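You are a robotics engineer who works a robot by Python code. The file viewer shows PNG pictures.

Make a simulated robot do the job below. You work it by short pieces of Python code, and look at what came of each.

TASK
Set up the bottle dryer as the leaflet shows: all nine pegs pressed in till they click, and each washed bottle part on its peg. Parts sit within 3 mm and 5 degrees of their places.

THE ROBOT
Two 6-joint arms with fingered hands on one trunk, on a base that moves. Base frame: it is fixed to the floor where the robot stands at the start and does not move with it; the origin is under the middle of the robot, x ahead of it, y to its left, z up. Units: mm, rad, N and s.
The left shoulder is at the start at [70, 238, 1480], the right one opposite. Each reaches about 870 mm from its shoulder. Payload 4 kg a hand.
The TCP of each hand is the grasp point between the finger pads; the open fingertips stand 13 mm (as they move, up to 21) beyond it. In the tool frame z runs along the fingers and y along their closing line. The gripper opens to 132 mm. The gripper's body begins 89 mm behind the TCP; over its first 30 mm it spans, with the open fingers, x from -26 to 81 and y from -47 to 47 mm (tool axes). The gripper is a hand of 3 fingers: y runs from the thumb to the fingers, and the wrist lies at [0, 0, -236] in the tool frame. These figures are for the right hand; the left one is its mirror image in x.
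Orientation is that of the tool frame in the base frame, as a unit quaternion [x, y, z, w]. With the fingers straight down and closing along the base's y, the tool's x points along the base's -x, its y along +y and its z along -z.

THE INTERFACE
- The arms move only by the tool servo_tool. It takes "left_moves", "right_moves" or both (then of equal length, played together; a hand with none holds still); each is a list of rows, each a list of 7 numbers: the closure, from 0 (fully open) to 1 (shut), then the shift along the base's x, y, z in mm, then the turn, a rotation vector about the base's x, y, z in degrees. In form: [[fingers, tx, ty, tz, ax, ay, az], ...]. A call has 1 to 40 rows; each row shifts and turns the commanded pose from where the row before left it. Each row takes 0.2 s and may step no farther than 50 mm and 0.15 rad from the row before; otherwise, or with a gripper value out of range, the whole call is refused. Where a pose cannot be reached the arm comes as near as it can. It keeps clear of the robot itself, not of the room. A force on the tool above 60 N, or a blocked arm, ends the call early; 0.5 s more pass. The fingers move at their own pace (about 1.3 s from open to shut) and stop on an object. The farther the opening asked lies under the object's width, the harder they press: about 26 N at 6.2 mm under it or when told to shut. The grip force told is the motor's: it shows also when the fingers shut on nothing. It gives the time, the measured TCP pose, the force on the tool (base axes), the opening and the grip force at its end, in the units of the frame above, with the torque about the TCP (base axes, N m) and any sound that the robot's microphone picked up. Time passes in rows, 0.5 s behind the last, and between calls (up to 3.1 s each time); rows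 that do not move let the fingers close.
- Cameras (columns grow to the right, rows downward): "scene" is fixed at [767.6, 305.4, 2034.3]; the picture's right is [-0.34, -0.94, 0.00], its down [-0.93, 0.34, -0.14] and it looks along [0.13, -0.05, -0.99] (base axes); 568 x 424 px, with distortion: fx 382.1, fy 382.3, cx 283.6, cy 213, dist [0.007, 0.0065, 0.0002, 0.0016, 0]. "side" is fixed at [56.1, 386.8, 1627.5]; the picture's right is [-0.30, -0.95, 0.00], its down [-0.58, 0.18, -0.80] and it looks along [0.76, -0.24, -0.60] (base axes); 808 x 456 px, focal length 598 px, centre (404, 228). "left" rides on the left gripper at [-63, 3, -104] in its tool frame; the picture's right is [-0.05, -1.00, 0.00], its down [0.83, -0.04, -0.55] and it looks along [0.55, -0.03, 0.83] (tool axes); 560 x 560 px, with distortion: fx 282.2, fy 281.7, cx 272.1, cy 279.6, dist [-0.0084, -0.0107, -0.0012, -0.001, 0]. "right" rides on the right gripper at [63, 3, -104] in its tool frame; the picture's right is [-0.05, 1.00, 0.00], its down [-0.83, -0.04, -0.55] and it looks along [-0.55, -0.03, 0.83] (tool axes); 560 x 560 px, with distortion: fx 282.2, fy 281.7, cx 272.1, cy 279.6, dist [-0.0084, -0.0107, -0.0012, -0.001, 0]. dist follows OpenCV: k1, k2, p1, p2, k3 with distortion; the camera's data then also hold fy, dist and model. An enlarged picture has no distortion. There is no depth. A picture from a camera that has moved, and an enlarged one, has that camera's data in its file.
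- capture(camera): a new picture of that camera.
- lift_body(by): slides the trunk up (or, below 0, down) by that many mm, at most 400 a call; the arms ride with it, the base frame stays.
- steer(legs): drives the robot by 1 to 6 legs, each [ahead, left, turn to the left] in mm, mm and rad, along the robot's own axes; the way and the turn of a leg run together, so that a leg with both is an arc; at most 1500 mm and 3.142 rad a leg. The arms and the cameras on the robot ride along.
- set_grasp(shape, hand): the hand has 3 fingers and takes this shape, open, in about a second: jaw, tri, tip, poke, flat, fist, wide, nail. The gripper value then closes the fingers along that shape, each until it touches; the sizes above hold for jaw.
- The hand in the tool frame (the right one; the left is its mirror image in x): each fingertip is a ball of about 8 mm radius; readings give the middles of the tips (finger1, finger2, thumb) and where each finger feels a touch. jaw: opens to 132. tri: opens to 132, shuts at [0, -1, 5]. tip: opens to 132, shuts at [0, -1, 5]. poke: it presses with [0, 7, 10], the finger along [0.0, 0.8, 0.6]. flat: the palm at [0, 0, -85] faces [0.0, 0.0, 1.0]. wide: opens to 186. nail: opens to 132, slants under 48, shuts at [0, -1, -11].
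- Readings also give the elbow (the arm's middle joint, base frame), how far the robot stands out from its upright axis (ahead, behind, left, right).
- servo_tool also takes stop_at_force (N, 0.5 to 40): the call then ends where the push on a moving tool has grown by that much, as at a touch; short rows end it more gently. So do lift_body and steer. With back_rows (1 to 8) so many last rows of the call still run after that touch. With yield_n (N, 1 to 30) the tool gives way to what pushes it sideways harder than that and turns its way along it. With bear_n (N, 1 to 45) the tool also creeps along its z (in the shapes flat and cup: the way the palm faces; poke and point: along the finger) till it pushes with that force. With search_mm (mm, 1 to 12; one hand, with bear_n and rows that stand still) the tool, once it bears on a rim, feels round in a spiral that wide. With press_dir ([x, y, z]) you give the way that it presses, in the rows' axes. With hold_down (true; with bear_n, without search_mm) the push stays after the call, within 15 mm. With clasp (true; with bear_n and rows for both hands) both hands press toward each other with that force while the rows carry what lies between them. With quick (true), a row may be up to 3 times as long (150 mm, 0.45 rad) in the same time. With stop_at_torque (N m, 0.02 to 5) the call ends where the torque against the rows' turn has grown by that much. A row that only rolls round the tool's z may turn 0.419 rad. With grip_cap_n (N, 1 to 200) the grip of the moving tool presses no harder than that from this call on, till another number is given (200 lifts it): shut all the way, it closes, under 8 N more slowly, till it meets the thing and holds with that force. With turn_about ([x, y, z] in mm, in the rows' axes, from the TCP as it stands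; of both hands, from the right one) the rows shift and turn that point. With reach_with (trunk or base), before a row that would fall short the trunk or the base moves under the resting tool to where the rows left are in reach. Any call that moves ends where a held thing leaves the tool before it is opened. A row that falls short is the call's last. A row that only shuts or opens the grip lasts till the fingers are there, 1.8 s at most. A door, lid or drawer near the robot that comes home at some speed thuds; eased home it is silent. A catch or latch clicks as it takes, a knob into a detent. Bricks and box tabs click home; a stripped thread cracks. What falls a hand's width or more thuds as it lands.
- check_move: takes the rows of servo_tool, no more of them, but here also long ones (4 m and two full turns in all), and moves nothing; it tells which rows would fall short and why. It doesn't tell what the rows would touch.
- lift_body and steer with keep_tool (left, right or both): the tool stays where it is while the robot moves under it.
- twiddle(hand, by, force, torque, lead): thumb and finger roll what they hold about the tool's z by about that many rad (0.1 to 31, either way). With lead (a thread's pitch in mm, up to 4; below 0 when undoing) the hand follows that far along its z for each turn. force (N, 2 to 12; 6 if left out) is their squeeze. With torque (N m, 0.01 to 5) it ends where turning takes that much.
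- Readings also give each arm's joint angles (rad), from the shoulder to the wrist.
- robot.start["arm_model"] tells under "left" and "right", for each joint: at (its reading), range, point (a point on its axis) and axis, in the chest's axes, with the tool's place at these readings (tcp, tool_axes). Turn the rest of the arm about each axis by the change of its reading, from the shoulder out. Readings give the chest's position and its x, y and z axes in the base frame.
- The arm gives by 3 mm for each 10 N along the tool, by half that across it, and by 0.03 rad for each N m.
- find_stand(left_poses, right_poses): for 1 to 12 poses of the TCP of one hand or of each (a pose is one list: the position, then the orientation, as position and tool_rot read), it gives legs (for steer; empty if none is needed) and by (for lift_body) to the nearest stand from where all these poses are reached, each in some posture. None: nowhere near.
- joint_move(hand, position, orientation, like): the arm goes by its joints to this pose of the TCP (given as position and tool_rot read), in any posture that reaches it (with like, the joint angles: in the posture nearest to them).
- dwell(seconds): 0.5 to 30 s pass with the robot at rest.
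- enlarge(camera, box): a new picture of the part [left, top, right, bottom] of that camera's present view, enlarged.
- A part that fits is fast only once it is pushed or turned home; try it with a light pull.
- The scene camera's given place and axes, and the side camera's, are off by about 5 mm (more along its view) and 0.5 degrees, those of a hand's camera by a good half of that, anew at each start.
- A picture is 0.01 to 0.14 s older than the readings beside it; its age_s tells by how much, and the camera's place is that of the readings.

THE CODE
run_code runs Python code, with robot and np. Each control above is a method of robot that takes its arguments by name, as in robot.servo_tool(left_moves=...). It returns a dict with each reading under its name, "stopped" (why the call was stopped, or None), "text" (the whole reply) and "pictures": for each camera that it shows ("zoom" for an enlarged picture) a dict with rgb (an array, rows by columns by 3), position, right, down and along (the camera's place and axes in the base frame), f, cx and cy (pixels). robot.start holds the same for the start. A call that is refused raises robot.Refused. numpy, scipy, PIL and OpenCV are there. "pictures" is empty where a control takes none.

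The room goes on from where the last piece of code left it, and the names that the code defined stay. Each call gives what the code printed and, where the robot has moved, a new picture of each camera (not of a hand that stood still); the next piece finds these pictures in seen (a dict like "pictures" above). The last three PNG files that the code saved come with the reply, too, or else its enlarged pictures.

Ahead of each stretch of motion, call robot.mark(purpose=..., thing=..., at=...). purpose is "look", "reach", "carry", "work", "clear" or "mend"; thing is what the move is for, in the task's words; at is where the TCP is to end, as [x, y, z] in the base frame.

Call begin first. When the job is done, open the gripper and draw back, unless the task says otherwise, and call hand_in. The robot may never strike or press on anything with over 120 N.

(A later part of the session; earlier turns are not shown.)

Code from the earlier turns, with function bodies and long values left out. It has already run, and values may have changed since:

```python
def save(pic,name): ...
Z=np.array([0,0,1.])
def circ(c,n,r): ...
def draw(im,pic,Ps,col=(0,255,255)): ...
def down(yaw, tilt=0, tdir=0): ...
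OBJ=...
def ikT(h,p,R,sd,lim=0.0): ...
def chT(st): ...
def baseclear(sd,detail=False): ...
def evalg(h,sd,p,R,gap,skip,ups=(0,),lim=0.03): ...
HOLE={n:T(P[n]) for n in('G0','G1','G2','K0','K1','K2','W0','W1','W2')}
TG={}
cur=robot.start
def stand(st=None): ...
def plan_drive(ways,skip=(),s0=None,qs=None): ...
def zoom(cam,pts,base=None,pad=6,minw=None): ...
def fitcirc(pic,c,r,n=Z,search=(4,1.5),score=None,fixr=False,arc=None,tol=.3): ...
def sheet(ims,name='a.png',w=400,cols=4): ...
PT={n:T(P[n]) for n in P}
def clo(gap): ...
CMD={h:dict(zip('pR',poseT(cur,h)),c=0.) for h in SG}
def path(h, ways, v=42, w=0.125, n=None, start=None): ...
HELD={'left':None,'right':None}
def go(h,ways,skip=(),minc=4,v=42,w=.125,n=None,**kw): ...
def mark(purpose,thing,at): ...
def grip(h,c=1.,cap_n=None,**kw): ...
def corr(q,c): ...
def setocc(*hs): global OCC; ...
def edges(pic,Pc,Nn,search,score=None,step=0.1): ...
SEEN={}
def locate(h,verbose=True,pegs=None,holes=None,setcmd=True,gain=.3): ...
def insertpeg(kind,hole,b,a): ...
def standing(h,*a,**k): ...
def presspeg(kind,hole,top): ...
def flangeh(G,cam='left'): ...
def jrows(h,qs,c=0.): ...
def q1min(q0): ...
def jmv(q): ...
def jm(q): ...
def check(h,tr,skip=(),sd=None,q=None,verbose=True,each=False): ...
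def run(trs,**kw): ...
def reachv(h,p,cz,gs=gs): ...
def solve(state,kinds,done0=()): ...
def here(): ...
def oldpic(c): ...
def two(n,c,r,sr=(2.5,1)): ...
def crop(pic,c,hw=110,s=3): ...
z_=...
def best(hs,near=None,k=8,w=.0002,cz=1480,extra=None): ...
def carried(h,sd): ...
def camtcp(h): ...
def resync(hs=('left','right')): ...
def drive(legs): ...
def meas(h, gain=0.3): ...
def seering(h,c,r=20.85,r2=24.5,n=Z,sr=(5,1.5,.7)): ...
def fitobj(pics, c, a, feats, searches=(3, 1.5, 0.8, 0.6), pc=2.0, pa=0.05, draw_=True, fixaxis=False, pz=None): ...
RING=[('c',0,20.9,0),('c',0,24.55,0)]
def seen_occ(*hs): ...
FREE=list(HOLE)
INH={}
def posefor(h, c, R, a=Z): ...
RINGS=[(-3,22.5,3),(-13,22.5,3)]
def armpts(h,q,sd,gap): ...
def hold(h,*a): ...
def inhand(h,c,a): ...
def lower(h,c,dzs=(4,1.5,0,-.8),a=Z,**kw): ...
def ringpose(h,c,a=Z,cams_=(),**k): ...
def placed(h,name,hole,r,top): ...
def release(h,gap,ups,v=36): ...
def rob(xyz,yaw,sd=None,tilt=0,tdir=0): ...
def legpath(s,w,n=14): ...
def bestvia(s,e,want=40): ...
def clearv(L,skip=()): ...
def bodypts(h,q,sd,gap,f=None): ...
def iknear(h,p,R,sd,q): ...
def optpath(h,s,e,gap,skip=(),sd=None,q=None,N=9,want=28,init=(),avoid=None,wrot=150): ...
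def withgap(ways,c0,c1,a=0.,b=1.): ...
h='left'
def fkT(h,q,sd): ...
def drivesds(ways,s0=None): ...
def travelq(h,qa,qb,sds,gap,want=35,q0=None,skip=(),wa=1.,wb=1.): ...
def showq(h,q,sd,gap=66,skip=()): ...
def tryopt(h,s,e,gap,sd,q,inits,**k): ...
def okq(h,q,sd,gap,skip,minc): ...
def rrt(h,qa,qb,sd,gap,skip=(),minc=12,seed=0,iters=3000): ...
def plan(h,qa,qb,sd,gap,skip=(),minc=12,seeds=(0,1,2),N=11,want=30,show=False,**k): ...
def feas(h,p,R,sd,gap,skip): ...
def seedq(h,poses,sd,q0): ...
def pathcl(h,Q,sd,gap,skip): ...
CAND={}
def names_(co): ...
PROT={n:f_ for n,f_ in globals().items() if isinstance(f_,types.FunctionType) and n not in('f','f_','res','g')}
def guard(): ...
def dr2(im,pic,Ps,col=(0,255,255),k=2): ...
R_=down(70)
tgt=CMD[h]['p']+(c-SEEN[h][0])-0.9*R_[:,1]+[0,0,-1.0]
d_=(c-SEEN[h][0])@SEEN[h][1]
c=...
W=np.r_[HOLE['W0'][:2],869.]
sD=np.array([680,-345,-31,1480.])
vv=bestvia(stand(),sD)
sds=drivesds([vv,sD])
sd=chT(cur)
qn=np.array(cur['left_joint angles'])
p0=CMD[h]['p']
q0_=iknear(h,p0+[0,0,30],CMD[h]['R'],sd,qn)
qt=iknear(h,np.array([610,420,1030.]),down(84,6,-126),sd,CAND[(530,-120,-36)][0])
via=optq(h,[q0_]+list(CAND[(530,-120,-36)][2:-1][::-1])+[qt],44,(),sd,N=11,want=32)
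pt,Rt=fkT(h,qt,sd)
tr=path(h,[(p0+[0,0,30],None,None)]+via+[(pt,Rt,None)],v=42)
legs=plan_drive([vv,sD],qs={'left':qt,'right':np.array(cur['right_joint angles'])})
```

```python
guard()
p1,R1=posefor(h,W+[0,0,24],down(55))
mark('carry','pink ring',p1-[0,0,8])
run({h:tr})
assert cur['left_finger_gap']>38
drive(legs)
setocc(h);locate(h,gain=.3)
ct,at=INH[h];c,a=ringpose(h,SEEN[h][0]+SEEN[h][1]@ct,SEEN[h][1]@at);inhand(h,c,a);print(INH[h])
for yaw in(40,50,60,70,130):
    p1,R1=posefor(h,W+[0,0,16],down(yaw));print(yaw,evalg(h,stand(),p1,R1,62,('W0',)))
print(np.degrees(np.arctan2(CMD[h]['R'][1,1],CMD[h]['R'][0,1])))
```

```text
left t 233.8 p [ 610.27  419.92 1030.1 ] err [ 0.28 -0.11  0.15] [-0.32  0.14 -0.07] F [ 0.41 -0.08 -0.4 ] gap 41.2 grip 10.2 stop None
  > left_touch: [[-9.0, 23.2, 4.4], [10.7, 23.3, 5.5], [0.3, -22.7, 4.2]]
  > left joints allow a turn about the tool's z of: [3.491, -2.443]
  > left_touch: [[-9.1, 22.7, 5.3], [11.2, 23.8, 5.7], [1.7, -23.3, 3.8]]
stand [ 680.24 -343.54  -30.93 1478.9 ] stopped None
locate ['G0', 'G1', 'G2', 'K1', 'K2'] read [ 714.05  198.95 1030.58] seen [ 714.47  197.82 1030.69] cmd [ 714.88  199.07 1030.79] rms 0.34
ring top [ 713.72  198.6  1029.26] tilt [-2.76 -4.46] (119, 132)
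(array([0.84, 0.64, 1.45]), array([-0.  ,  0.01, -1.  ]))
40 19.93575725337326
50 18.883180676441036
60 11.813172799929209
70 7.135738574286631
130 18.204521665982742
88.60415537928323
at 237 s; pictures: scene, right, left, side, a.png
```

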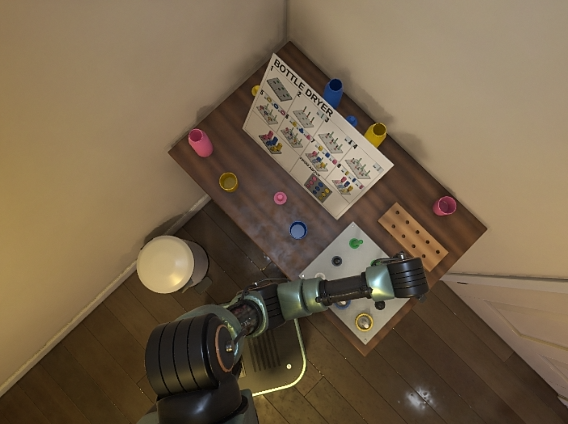

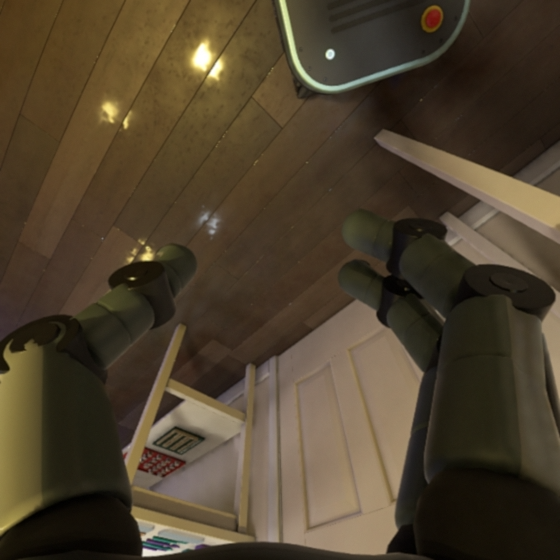

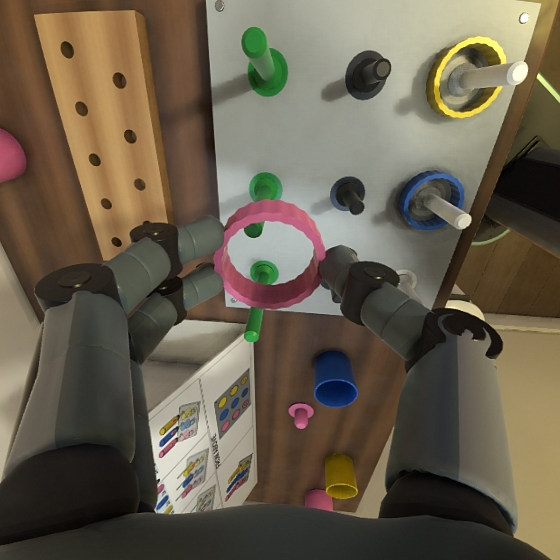

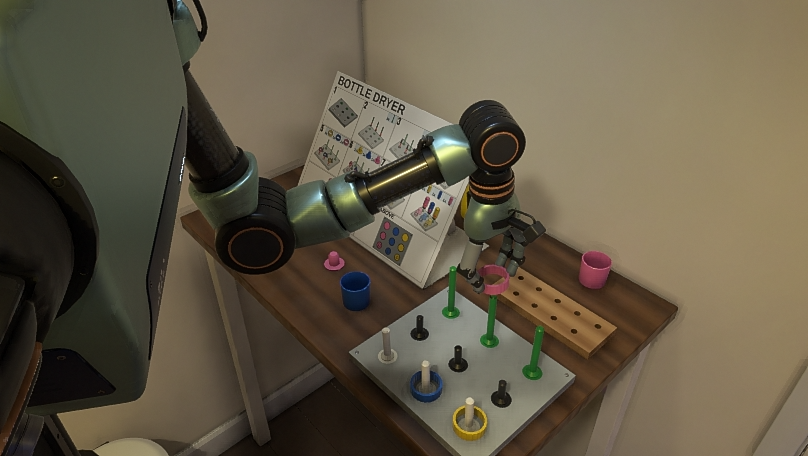

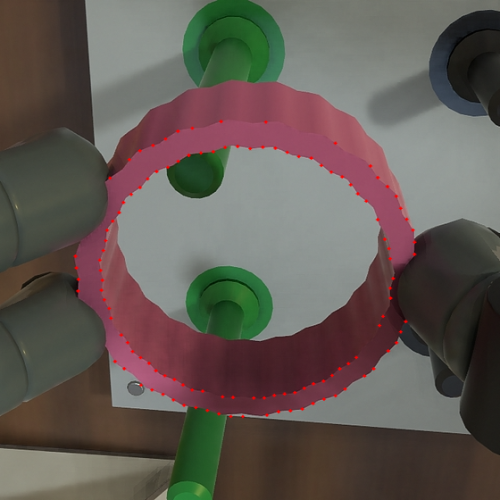

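```python
guard()
p1,R1=posefor(h,W+[0,0,24],down(50))
ways=[(np.array([665,130,1012.]),down(68,3,-120),None),(np.r_[p1[:2],972],R1,None),(np.r_[p1[:2],938],R1,None),(p1,R1,None)]
tr=path(h,ways,v=36);cl_,jm_=check(h,tr,('W0',),each=True)
assert cl_>6 and jm_>.05
run({h:tr})
setocc(h);locate(h,gain=.4)
ct,at=INH[h];c,a=ringpose(h,SEEN[h][0]+SEEN[h][1]@ct,SEEN[h][1]@at)
inhand(h,c,a);print(INH[h],c-W)
```

```text
0 [ 707.  188. 1030.] [ 0.15  0.04  0.    1.83  0.04 -1.88  0.47] (40.9, 'G1', 88)
1 [ 694.  169. 1026.] [ 0.09  0.05  0.    1.89  0.05 -1.9   0.38] (42.1, 'G1', 88)
2 [ 678.  147. 1019.] [ 0.01  0.06  0.    1.96  0.07 -1.9   0.27] (50.5, 'G1', 19)
3 [ 661.  125. 1010.] [-0.07  0.08  0.    2.02  0.09 -1.89  0.17] (67.1, 'G0', 9)
4 [640.  96. 999.] [-0.18  0.11  0.    2.08  0.12 -1.87  0.04] (67.0, 'W1', 85)
5 [623.  73. 983.] [-0.27  0.14  0.    2.11  0.14 -1.82 -0.06] (64.4, 'W1', 19)
6 [619.  68. 959.] [-0.3   0.13  0.    2.05  0.13 -1.75 -0.1 ] (49.7, 'K0', 9)
7 [619.  68. 924.] [-0.3   0.11  0.    1.95  0.11 -1.64 -0.12] (30.6, 'K0', 9)
8 [619.  68. 903.] [-0.3   0.1   0.    1.88  0.1  -1.57 -0.13] (17.0, 'table', 66)
9 [619.  68. 894.] [-0.29  0.1   0.    1.85  0.1  -1.55 -0.13] (8.7, 'table', 66)
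left 10 rows; clearance (8.7, 'table', 66, 9) joint margin (0.11, 'j5', 1) max dq 0.12 q end [-0.29  0.1   0.    1.85  0.1  -1.55 -0.13]
left t 239.1 p [620.32  69.05 895.8 ] err [0.86 0.83 1.36] [-0.1  -0.09 -0.01] F [-0.54  0.03  0.6 ] gap 41.2 grip 10.3 stop None
  > left_touch: [[-8.9, 22.9, 3.8], [10.4, 24.3, 5.1], [0.7, -22.6, 4.0]]
  > left joints allow a turn about the tool's z of: [2.793, -3.142]
locate ['K1'] read [619.24  69.42 894.16] seen [619.47  69.83 894.54] cmd [619.46  68.22 894.44] rms 0.22
ring top [619.24  70.94 893.16] tilt [-0.21  0.43] (112, 128)
(array([0.9 , 0.69, 1.39]), array([ 0.  ,  0.01, -1.  ])) [-0.    1.68 24.16]
at 239 s; pictures: scene, left, side, a.png
```

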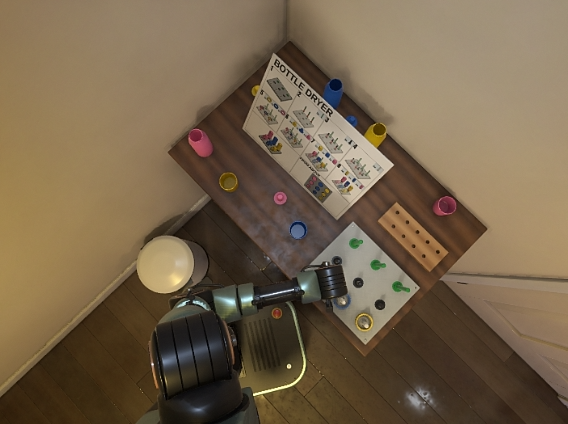

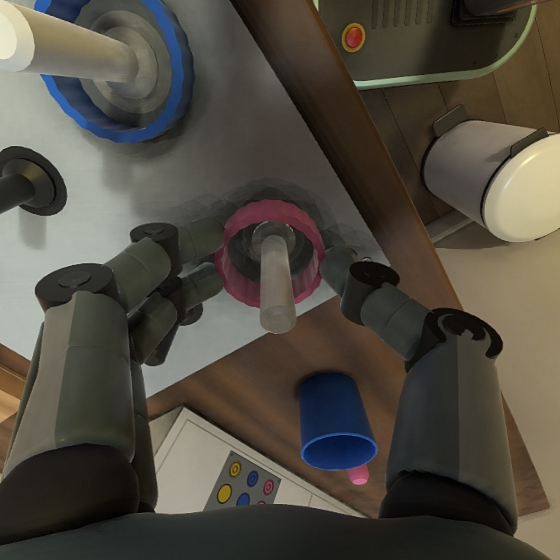

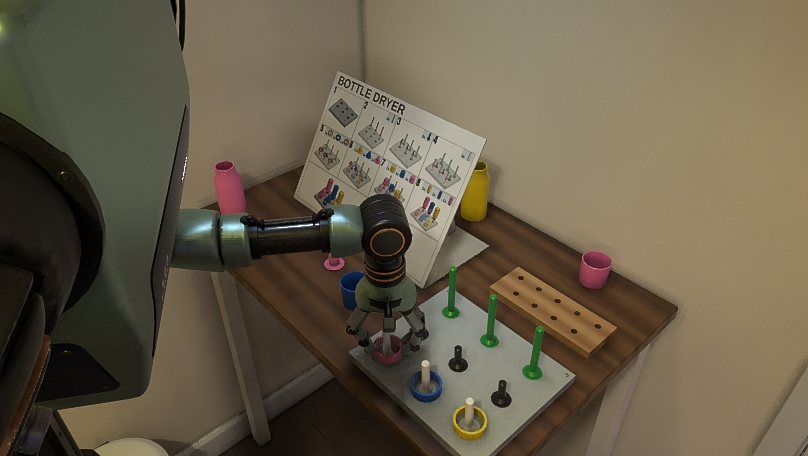

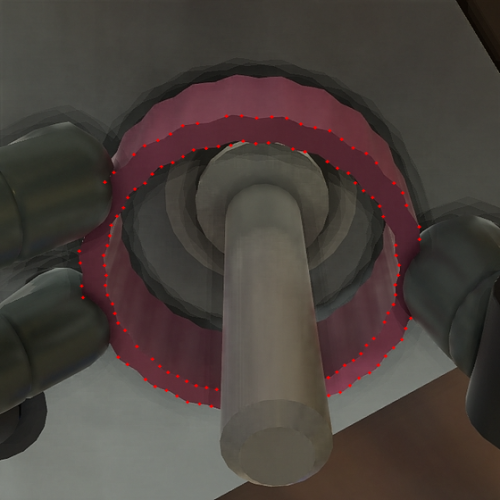

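```python
guard()
lower(h,W+[0,0,16],stop_at_force=5)
setocc(h);locate(h,gain=.0)
ct,at=INH[h];c,a=ringpose(h,SEEN[h][0]+SEEN[h][1]@ct,SEEN[h][1]@at)
print(c-W)
# relative to the peg's own flange, in the same picture
seen_occ(h);z_=zoom(h,circ(W,Z,30),pad=8);f_=fitcirc(z_,W+[0,0,2],11,search=(2.5,1));print('flange',f_ and (f_[0]-W,f_[1:]));setocc()
```

```text
left t 240.0 p [620.95  67.77 887.8 ] err [ 1.47 -0.36  2.22] [-0.02  0.23  0.2 ] F [-0.13 -0.27  0.7 ] gap 41.2 grip 10.6 stop None
  > left_touch: [[-9.4, 23.2, 4.9], [10.9, 24.6, 4.9], [0.2, -23.0, 4.4]]
  > left joints allow a turn about the tool's z of: [2.793, -3.142]
locate ['K1', 'W0'] read [619.22  67.46 885.9 ] seen [620.43  62.43 889.12] cmd [619.48  68.13 885.58] rms 4.88
ring top [620.06  63.46 888.  ] tilt [-0.13  0.16] (106, 122)
[ 0.83 -5.79 19.  ]
flange (array([-3.14,  1.52,  2.  ]), (np.float64(11.168536470716413), np.float64(0.425)))
at 240 s; pictures: scene, left, side, a.png
```

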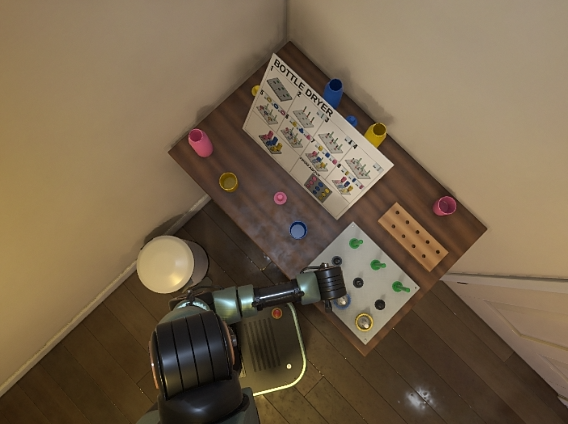

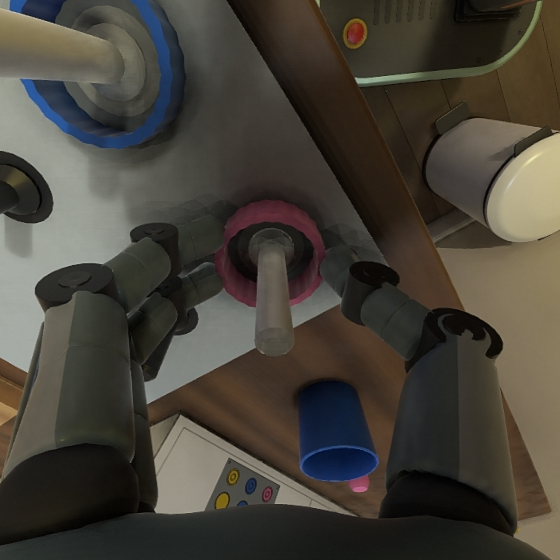

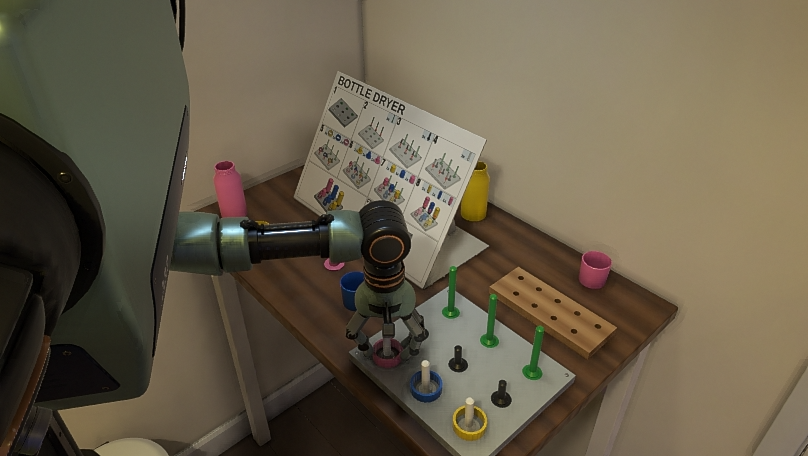

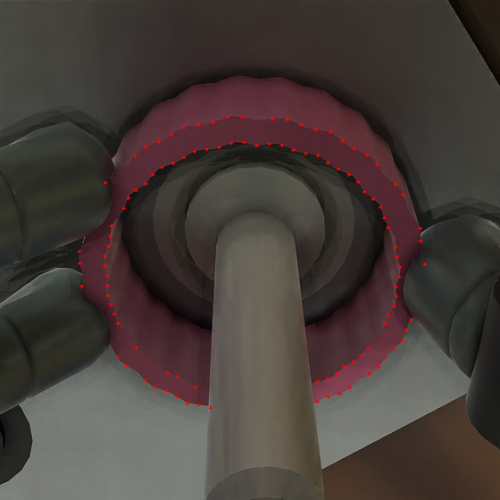

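```python
guard()
FREE.remove('W0')
setocc(h);locate(h,gain=.0)
ct,at=INH[h];c,a=ringpose(h,SEEN[h][0]+SEEN[h][1]@ct,SEEN[h][1]@at);print(c-W)
seen_occ(h);z_=zoom(h,circ(W,Z,30),pad=8);f_=fitcirc(z_,W+[0,0,2],11,search=(2.5,1));print('flange',f_ and (f_[0]-W,f_[1:]))
draw(z_['ov'],z_,circ(W+[0,0,2],Z,11));draw(z_['ov'],z_,circ(W+[0,0,16],Z,24.5));draw(z_['ov'],z_,circ(W+[0,0,0],Z,20.9),(0,255,0))
z2=zoom('side',circ(W+[0,0,10],Z,30),pad=8);c2,a2=fitobj([z2],W+[0,0,16],Z,RING,fixaxis=True,pa=.005,pz=.3);print('side',c2-W,fitobj.q);setocc()
sheet([z_['ov'],z2['ov']],w=600)
```

```text
locate ['K1'] read [619.22  67.46 885.9 ] seen [619.25  68.07 886.43] cmd [619.48  68.13 885.58] rms 0.28
ring top [618.84  69.17 885.17] tilt [0.06 0.06] (114, 125)
[-0.4  -0.08 16.17]
flange (array([-0.03, -0.76,  2.  ]), (np.float64(11.136731138739242), np.float64(0.7833333333333333)))
side [-0.15  0.19 16.  ] (90, 107)
at 240 s; pictures: a.png
```

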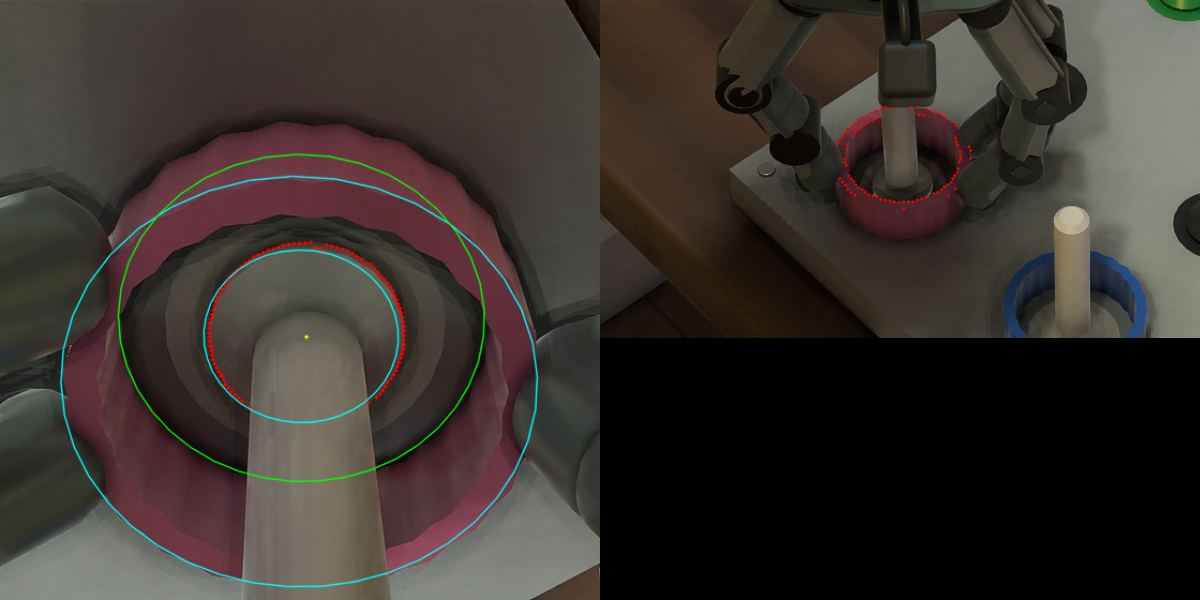

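```python
guard()
HELD[h]=None;placed(h,'pring','W0',25,16)
pt_=np.r_[OBJ['pteat'][:2],869.]
for yaw in(-20,0,20,40,60): print(yaw,evalg(h,stand(),pt_,down(yaw),44,('pteat',)))
p0=CMD[h]['p'];Rt=down(25)
tr=release(h,60,[(np.r_[p0[:2],925],None,None),(np.r_[p0[:2]+[-10,3],962],None,None),(np.array([490,112,972.]),down(38),clo(52)),(np.r_[pt_[:2]+[12,-4],935],Rt,clo(46)),(np.r_[pt_[:2],903],Rt,clo(44))],v=42)
cl_,jm_=check(h,tr,('pring',),each=True)
assert cl_>3 and jm_>.05
mark('clear','pink ring',np.r_[p0[:2],962])
run({h:tr[:6]+tr[6:]}) if False else None
mark('reach','pink teat',pt_)
run({h:tr});meas(h)
seen_occ(h);z_=zoom(h,circ(np.r_[pt_[:2],862],Z,30),pad=8);setocc()
z2=zoom('side',circ(np.r_[pt_[:2],862],Z,30),pad=8)
sheet([z_['rgb'],z2['rgb']],w=600)
```

```text
-20 29.50723028354519
0 28.342945364641785
20 35.38301888719332
40 40.310442200718896
60 36.2486464117446
0 [619.  68. 886.] [-0.29  0.09  0.    1.81  0.08 -1.51 -0.14] (17.7, 'W0', 29)
1 [619.  68. 886.] [-0.29  0.09  0.    1.81  0.08 -1.51 -0.14] (19.6, 'K0', 5)
2 [619.  68. 886.] [-0.29  0.09  0.    1.81  0.08 -1.51 -0.14] (19.1, 'K0', 5)
3 [619.  68. 906.] [-0.3   0.09  0.    1.88  0.09 -1.57 -0.13] (22.1, 'K0', 7)
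4 [618.  69. 942.] [-0.3   0.12  0.    2.    0.11 -1.68 -0.11] (23.4, 'W0', 19)
5 [602.  74. 964.] [-0.31  0.22  0.    2.07  0.2  -1.74 -0.06] (27.9, 'W0', 19)
6 [567.  86. 969.] [-0.35  0.41  0.    2.08  0.39 -1.68 -0.02] (38.0, 'W0', 19)
7 [523. 101. 971.] [-0.42  0.67  0.    2.06  0.61 -1.54 -0.01] (59.5, 'bcap', 29)
8 [482. 115. 972.] [-0.51  0.91  0.    2.02  0.78 -1.36 -0.03] (56.4, 'bcap', 29)
9 [441. 128. 966.] [-0.61  1.1   0.    1.94  0.92 -1.16 -0.11] (50.3, 'bcap', 19)
10 [401. 141. 953.] [-0.68  1.2   0.    1.83  1.03 -1.   -0.27] (41.1, 'bcap', 19)
11 [373. 150. 936.] [-0.67  1.16  0.    1.72  1.06 -0.97 -0.43] (43.3, 'pteat', 29)
12 [363. 154. 914.] [-0.59  1.05  0.    1.62  1.02 -1.01 -0.54] (22.4, 'pteat', 29)
13 [360. 155. 903.] [-0.56  1.    0.    1.58  0.99 -1.02 -0.58] (12.9, 'pteat', 29)
left 14 rows; clearance (12.9, 'pteat', 29, 13) joint margin (0.24, 'j1', 0) max dq 0.26 q end [-0.56  1.    0.    1.58  0.99 -1.02 -0.58]
left t 244.9 p [359.85 156.08 901.6 ] err [-0.35  1.38 -1.4 ] [ 0.    0.   -0.07] F [ 0.31  1.4  -0.2 ] gap 44.8 grip 0.0 stop None
  > left joints allow a turn about the tool's z of: [2.443, -3.491]
at 245 s; pictures: scene, left, side, a.png
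```

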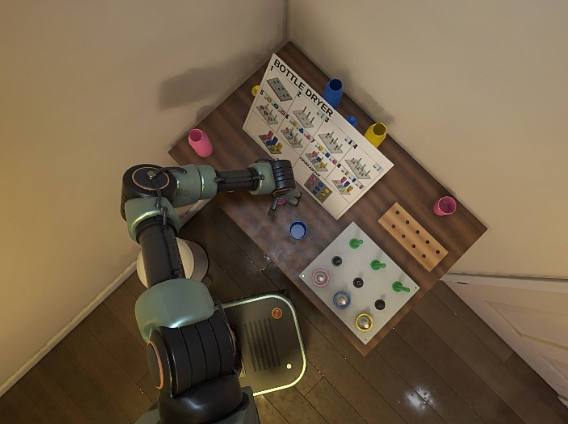

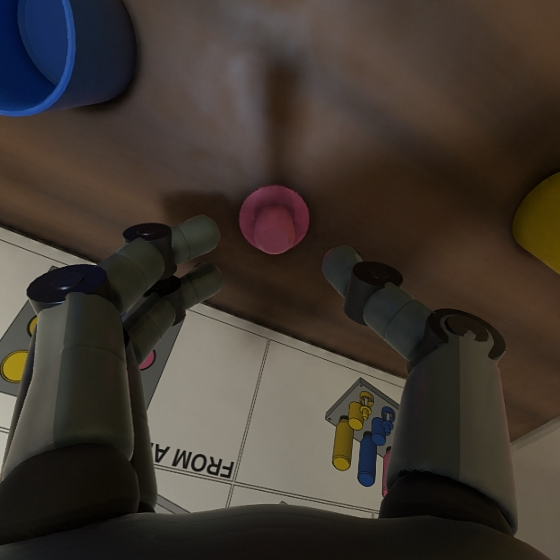

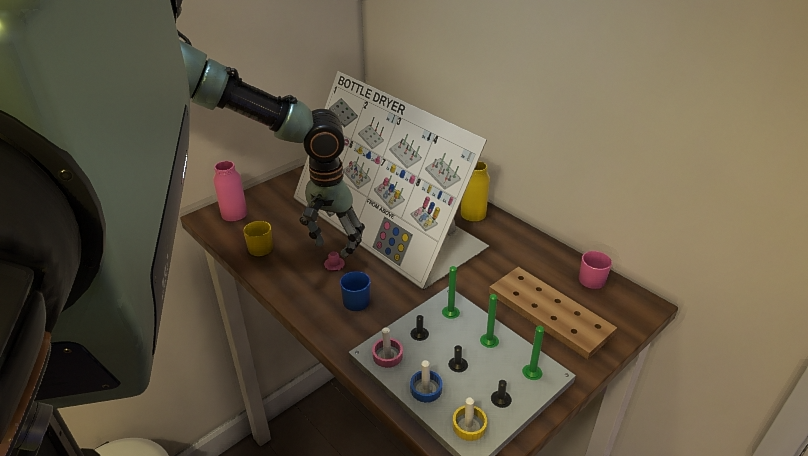

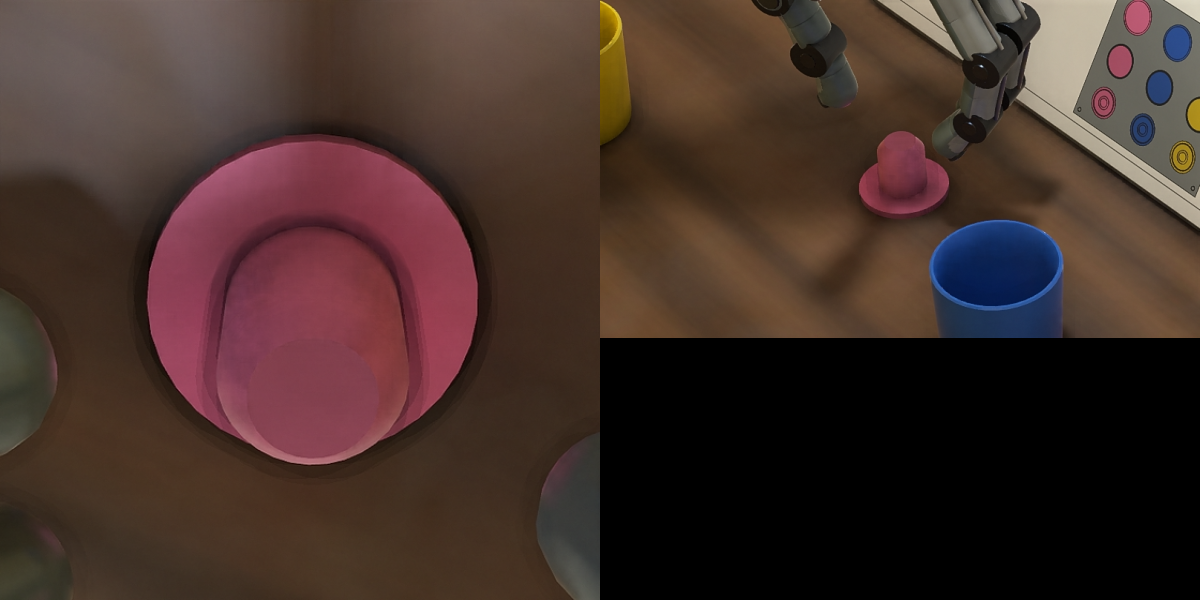

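```python
guard()
TEAT=[('c',3,20,0),('c',0,20,1),('c',28,7,0),('s',5,10.5,20,10.4),('c',3,10.6,1)]
TEATS=[(2,17,3),(14,0,11),(20,0,9)]
def drawobj(z,c,a,feats):
    for f in feats:
        if f[0]=='c': draw(z['ov'],z,circ(c+f[1]*a,a,f[2]))
        else:
            for k in(1,3): draw(z['ov'],z,circ(c+f[k]*a,a,f[k+1]),(0,255,0))
def objpose(h,c,a,feats,cams_=(),ext=(30,14),show=False,**k):
    seen_occ(h);c=np.array(c,float)
    zs=[z for z in(zoom(x_,circ(c+ext[1]*a,a,ext[0]),pad=8) for x_ in(h,)+tuple(cams_)) if z is not None];c,a=fitobj(zs,c,a,feats,**k);setocc()
    if show:
        for z in zs: drawobj(z,c,a,feats)
    print('origin',c,'tilt',np.degrees(a[:2]),fitobj.q);sheet([z['ov'] for z in zs],w=600);objpose.zs=zs;return c,a
c,a=objpose(h,np.r_[pt_[:2],850.8],Z,TEAT,('side',),show=True)
c,a=objpose(h,c,Z,TEAT,show=True)
print(c-SEEN[h][0])
```

```text
origin [358.91 154.98 850.36] tilt [-0.01  0.02] (380, 436)
origin [358.69 155.37 850.2 ] tilt [-1.28  0.67] (149, 187)
[ -0.75  -1.27 -51.11]
at 245 s; pictures: a.png
```

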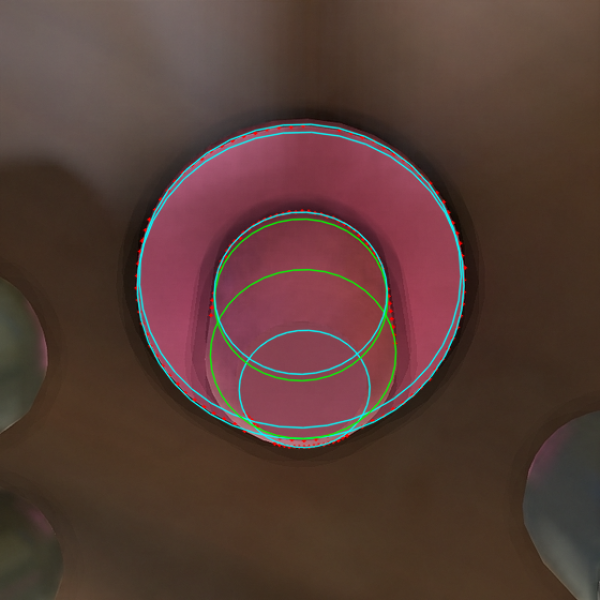

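```python
guard()
c,a=objpose(h,np.r_[358.9,155,850.8],Z,[('c',3,20,0),('c',0,20,1)],('side',),pa=.001)
def profile(z,c,a,hs,r0,sr=1.5):
    out=[]
    vv=z['position']-c;vv=vv-a*(vv@a);D=np.linalg.norm(vv);vv/=D;sx=np.cross(a,vv)
    for hh in hs:
        sn=r0/D;cs=np.sqrt(1-sn*sn);rad=np.array([sn*vv+s*cs*sx for s in(1,-1)]);X=c+hh*a+r0*rad
        s,g=edges(z,X,rad,sr);out.append((hh,(r0+s).round(2),g.round(1)))
    return out
zs=objpose.zs
for z in zs:
    print(z['cam'])
    for o_ in profile(z,c,Z,np.arange(4,28,2.),10.5): print('  ',o_)
def enh(im):
    x=im.astype(float);lo,hi=np.percentile(x,1),np.percentile(x,99.8);return np.clip((x-lo)/(hi-lo)*255,0,255).astype(np.uint8)
zz=zoom('side',circ(c+[0,0,14],Z,22),pad=2,minw=60);zl=zoom(h,circ(c+[0,0,14],Z,22),pad=2,minw=60)
sheet([enh(zl['rgb']),enh(zz['rgb'])],w=800)
```

```text
origin [358.92 154.97 850.39] tilt [0. 0.] (201, 217)
left
   (np.float64(4.0), array([10.4, 10.5]), array([12.3, 13.2], dtype=float32))
   (np.float64(6.0), array([10.4, 10.5]), array([11. , 13.9], dtype=float32))
   (np.float64(8.0), array([10.5, 10.5]), array([ 9.3, 12.3], dtype=float32))
   (np.float64(10.0), array([10.4, 10.5]), array([ 9.1, 10.6], dtype=float32))
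   (np.float64(12.0), array([10.4, 10.6]), array([10.2, 11.3], dtype=float32))
   (np.float64(14.0), array([10.4, 10.5]), array([8.2, 8.7], dtype=float32))
   (np.float64(16.0), array([10.4, 10.6]), array([7.6, 6.9], dtype=float32))
   (np.float64(18.0), array([10.4, 10.6]), array([8.1, 8.2], dtype=float32))
   (np.float64(20.0), array([10.4, 10.5]), array([7.1, 6.7], dtype=float32))
   (np.float64(22.0), array([10.4, 10.5]), array([3.9, 5.6], dtype=float32))
   (np.float64(24.0), array([10.5, 10.6]), array([4.3, 3.6], dtype=float32))
   (np.float64(26.0), array([11.8, 11.8]), array([5.7, 4.7], dtype=float32))
side
   (np.float64(4.0), array([10.6, 11.1]), array([8.1, 5.2], dtype=float32))
   (np.float64(6.0), array([10.6, 11. ]), array([5.6, 4.8], dtype=float32))
   (np.float64(8.0), array([10.6, 11.2]), array([7.1, 3.6], dtype=float32))
   (np.float64(10.0), array([10.6, 10.4]), array([3.7, 4.4], dtype=float32))
   (np.float64(12.0), array([10.6, 11.2]), array([2.3, 3.2], dtype=float32))
   (np.float64(14.0), array([10.7, 10.4]), array([1.3, 4.1], dtype=float32))
   (np.float64(16.0), array([11.8, 10.8]), array([2.2, 3.5], dtype=float32))
   (np.float64(18.0), array([10.6, 10.4]), array([18.8, 12.5], dtype=float32))
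   (np.float64(20.0), array([10.7, 10.5]), array([17.7,  9.3], dtype=float32))
   (np.float64(22.0), array([10.6, 10.4]), array([13.6, 12.7], dtype=float32))
   (np.float64(24.0), array([10.6, 10.3]), array([16.1, 16.8], dtype=float32))
   (np.float64(26.0), array([10. ,  9.7]), array([18. , 14.1], dtype=float32))
at 245 s; pictures: a.png
```

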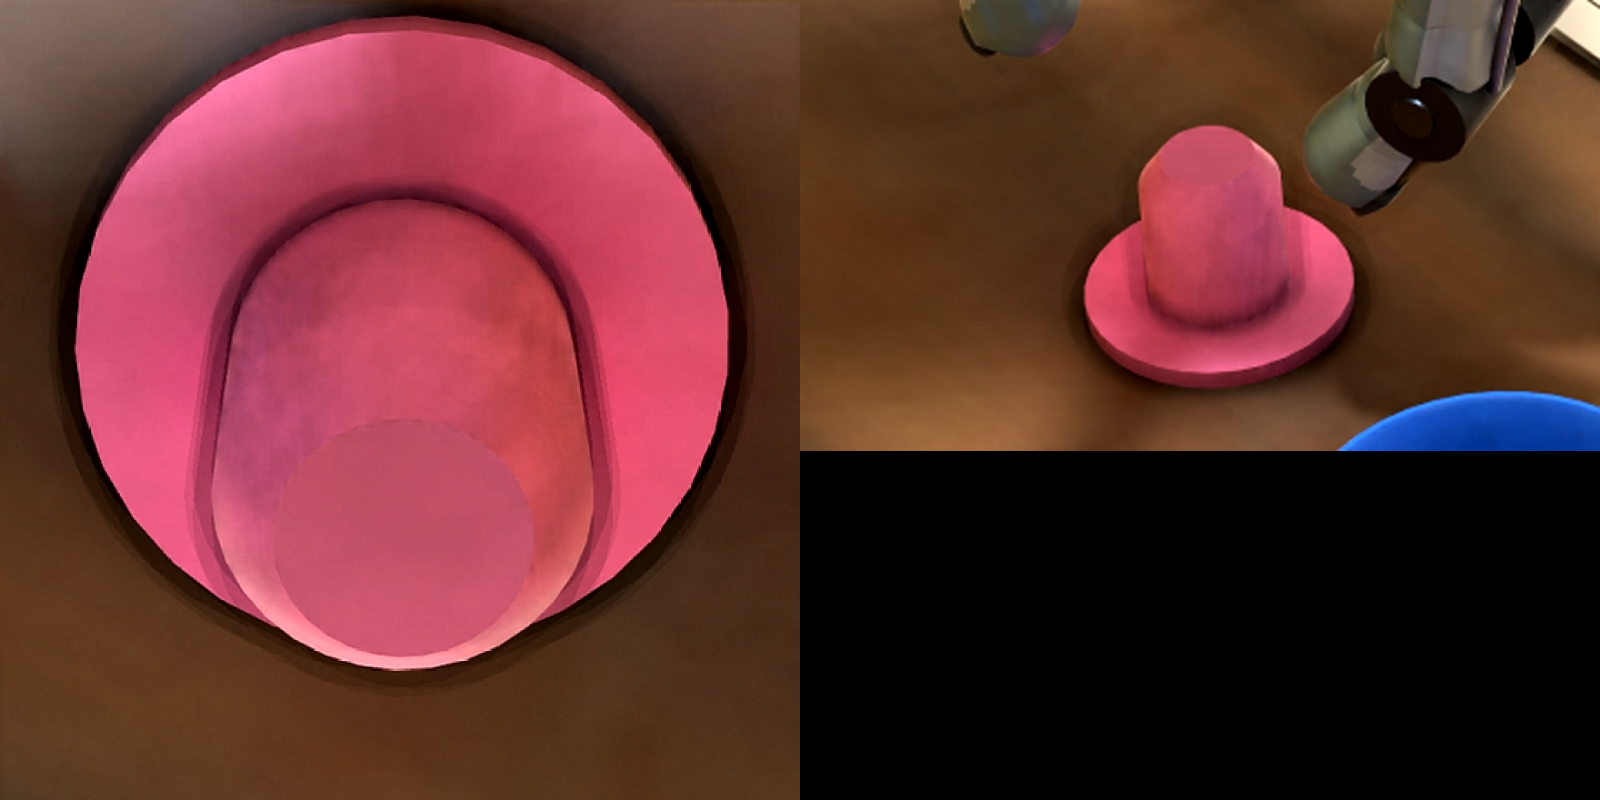

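```python
guard()
c0=c.copy()
for hs_ in(22,23,24):
    ft=[('c',3,20,0),('c',0,20,1),('c',28,7,0),('s',5,10.5,21,10.5),('c',3,10.5,1),('c',hs_,10.5,-1)]
    print(hs_,end=' ');objpose(h,c0,Z,ft,searches=(1,.6,.5,.4))
```

```text
22 origin [358.9  154.91 850.81] tilt [-0.71  1.17] (243, 243)
23 origin [358.9  154.91 850.53] tilt [-0.    0.02] (266, 266)
24 origin [358.88 154.93 850.44] tilt [0.03 0.01] (265, 265)
at 245 s; pictures: a.png
```

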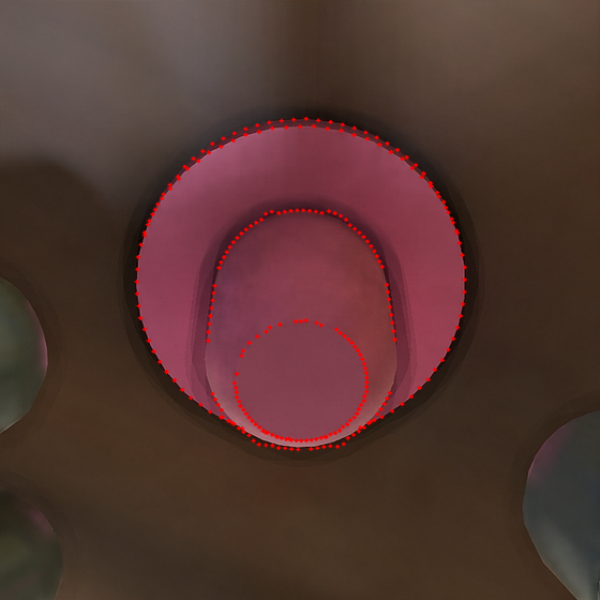

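```python
guard()
TEAT=[('c',3,20,0),('c',0,20,1),('c',28,7,0),('s',5,10.5,21,10.5),('c',3,10.5,1),('c',23.3,10.5,-1)]
PROT['TEAT']=TEAT
c,a=objpose(h,c0,Z,TEAT,searches=(1,.6,.5,.4))
R_=down(25);tgt=c+.7*(CMD[h]['p']-SEEN[h][0])+[0,0,20]-1.7*R_[:,1];print(tgt)
go(h,[(tgt,R_,clo(36))],skip=('pteat',),v=14)
meas(h)
c,a=objpose(h,c,Z,TEAT,pa=.01)
d_=(c-SEEN[h][0])@SEEN[h][1];print('c-p',d_)
if np.abs(d_-[0,1.7,20]).max()<2.5:
    grip(h,1.,8);meas(h);c,a=objpose(h,c,Z,TEAT);hold(h,'pteat',c,a,TEATS);print(INH[h])
```

```text
origin [358.88 154.95 850.37] tilt [0.03 0.02] (267, 267)
[357.75 153.22 871.23]
left 4 rows; clearance (40.7, 'bcap', 13, 3) joint margin (0.61, 'j0', 0) max dq 0.05 q end [-0.48  0.88  0.    1.48  0.92 -1.03 -0.68]
left t 246.2 p [357.37 152.38 871.7 ] err [-0.38 -0.84  0.47] [-0.08  0.08 -0.07] F [ 0.29  0.86 -0.6 ] gap 37.3 grip 0.0 stop None
  > left joints allow a turn about the tool's z of: [2.269, -3.665]
origin [359.38 154.95 849.9 ] tilt [ 0.05 -0.01] (182, 222)
c-p [ 0.89  1.2  19.85]
left t 248.1 p [358.58 153.58 870.7 ] err [ 0.75  0.43 -0.38] [ 0.01 -0.01 -0.03] F [-0.14  0.17  1.  ] gap 14.3 grip 8.1 stop None
  > left_touch: [[-8.2, 8.1, 5.3], [7.7, 9.9, 5.5], [-1.5, -8.9, 3.6]]
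  > left joints allow a turn about the tool's z of: [2.269, -3.665]
  tips [[-12.0, 11.8, 5.6], [12.2, 14.5, 5.1], [-0.9, -15.3, 2.8]]
origin [358.59 154.9  850.09] tilt [0.48 0.27] (155, 179)
(array([ 1.13,  1.12, 19.46]), array([ 0.  ,  0.01, -1.  ]))
at 248 s; pictures: scene, left, side, a.png
```

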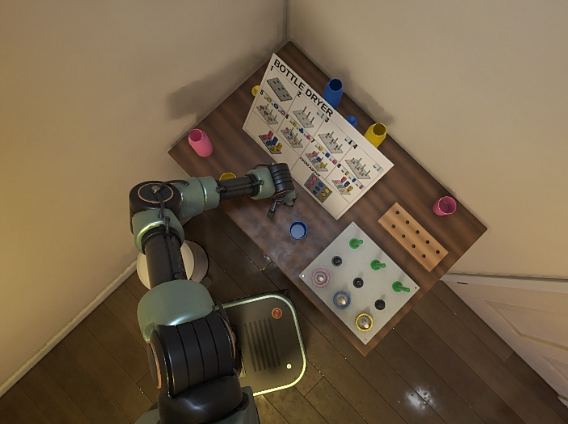

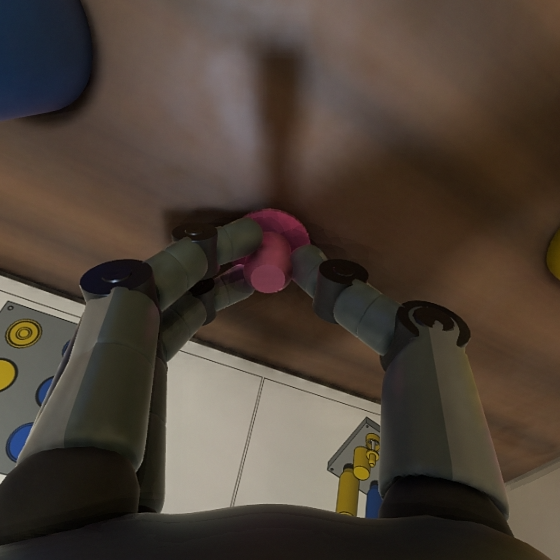

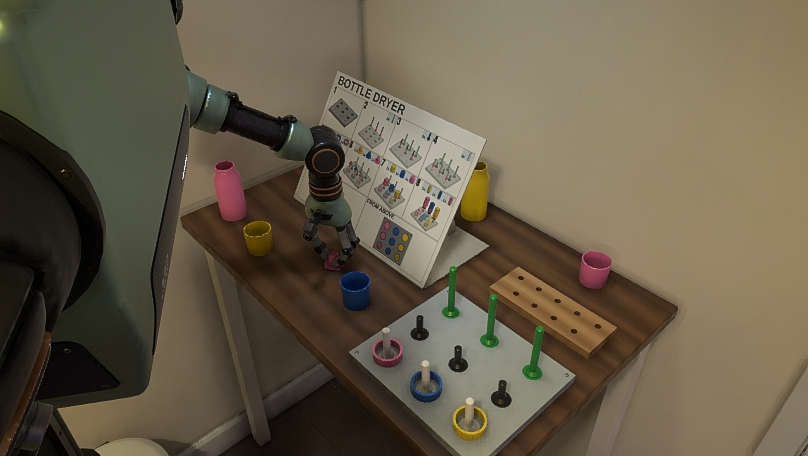

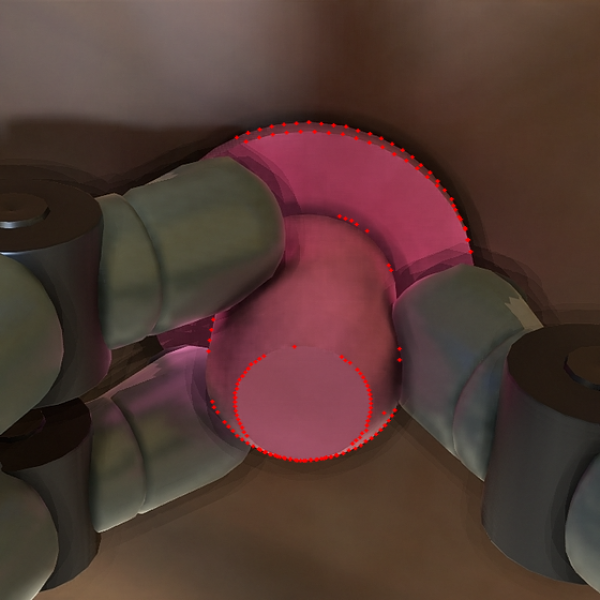

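```python
guard()
print({k:v for k,v in PT.items() if 'top' in k})
top=np.array(PT['W0top'],float);OBJ['W0']=(*top[:2],6,top[2])
p1,R1=posefor(h,top+[0,0,8],down(10));p0=CMD[h]['p']
ways=[(p0+[0,0,30],None,None),(np.array([410,138,950.]),down(22),None),(np.array([520,102,978.]),down(15),None),(p1+[-14,5,18],R1,None),(p1,R1,None)]
tr=path(h,ways,v=42);cl_,jm_=check(h,tr[1:],(),each=True);assert cl_>3 and jm_>.05
mark('carry','pink teat',p1-[0,0,33])
run({h:tr})
setocc(h);locate(h,gain=.4)
ct,at=INH[h];c,a=objpose(h,SEEN[h][0]+SEEN[h][1]@ct,SEEN[h][1]@at,TEAT,('side',))
inhand(h,c,a);print(INH[h],'teat-top',c-top)
```

```text
{'g0top': array([644.29, 379.98, 972.78]), 'g1top': array([728.38, 379.95, 972.77]), 'g2top': array([812.38, 380.32, 972.74]), 'k0top': array([665.29, 340.03, 909.85]), 'k1top': array([749.48, 340.05, 909.83]), 'k2top': array([791.41, 340.03, 909.84]), 'w0top': array([686.51, 379.8 , 932.29]), 'w1top': array([707.67, 340.02, 932.29]), 'w2top': array([770.37, 379.77, 932.28]), 'G0top': array([618.67, 215.91, 973.78]), 'G1top': array([707.64, 215.35, 972.75]), 'G2top': array([798.79, 215.09, 972.09]), 'K0top': array([619.1 , 140.87, 910.56]), 'K1top': array([707.9 , 139.32, 911.1 ]), 'K2top': array([798.66, 139.14, 911.48]), 'W0top': array([619.24,  66.72, 933.28]), 'W1top': array([708.64,  66.89, 933.1 ]), 'W2top': array([798.79,  68.55, 931.58])}
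0 [367. 151. 921.] [-0.63  1.09  0.    1.67  1.03 -0.99 -0.5 ] (32.3, 'table', 46)
1 [404. 140. 947.] [-0.66  1.15  0.    1.83  1.   -1.03 -0.37] (36.1, 'bcap', 75)
2 [438. 129. 961.] [-0.61  1.09  0.    1.93  0.92 -1.16 -0.33] (38.8, 'bcap', 76)
3 [477. 117. 973.] [-0.52  0.95  0.    2.02  0.81 -1.34 -0.35] (49.9, 'bcap', 76)
4 [516. 104. 978.] [-0.43  0.74  0.    2.07  0.66 -1.53 -0.43] (55.6, 'bcap', 81)
5 [556.  89. 978.] [-0.36  0.5   0.    2.1   0.47 -1.68 -0.56] (48.9, 'W0', 75)
6 [594.  74. 979.] [-0.32  0.28  0.    2.12  0.28 -1.77 -0.71] (25.1, 'W0', 75)
7 [613.  67. 971.] [-0.3   0.16  0.    2.1   0.17 -1.78 -0.77] (17.9, 'W0', 75)
8 [618.  65. 961.] [-0.3   0.13  0.    2.06  0.13 -1.75 -0.8 ] (11.0, 'W0', 85)
left 9 rows; clearance (11.0, 'W0', 85, 8) joint margin (0.23, 'j5', 7) max dq 0.24 q end [-0.3   0.13  0.    2.06  0.13 -1.75 -0.8 ]
left t 251.3 p [618.45  64.74 961.1 ] err [ 0.3  -0.62  0.37] [-0.06  0.39  0.09] F [-0.66 -0.25 -0.6 ] gap 13.6 grip 8.0 stop None
  > left_touch: [[-7.5, 6.9, 5.4], [8.2, 9.3, 5.7], [0.2, -8.7, 4.7]]
  > left joints allow a turn about the tool's z of: [2.094, -3.665]
locate ['G0', 'K2'] read [617.88  65.69 960.26] seen [618.56  66.02 960.64] cmd [618.14  65.35 960.73] rms 0.28
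origin [618.99  67.46 941.64] tilt [ 1.37 -1.23] (325, 375)
(array([ 1.32,  0.55, 19.  ]), array([-0.02,  0.03, -1.  ])) teat-top [-0.25  0.74  8.36]
at 251 s; pictures: scene, left, side, a.png
```

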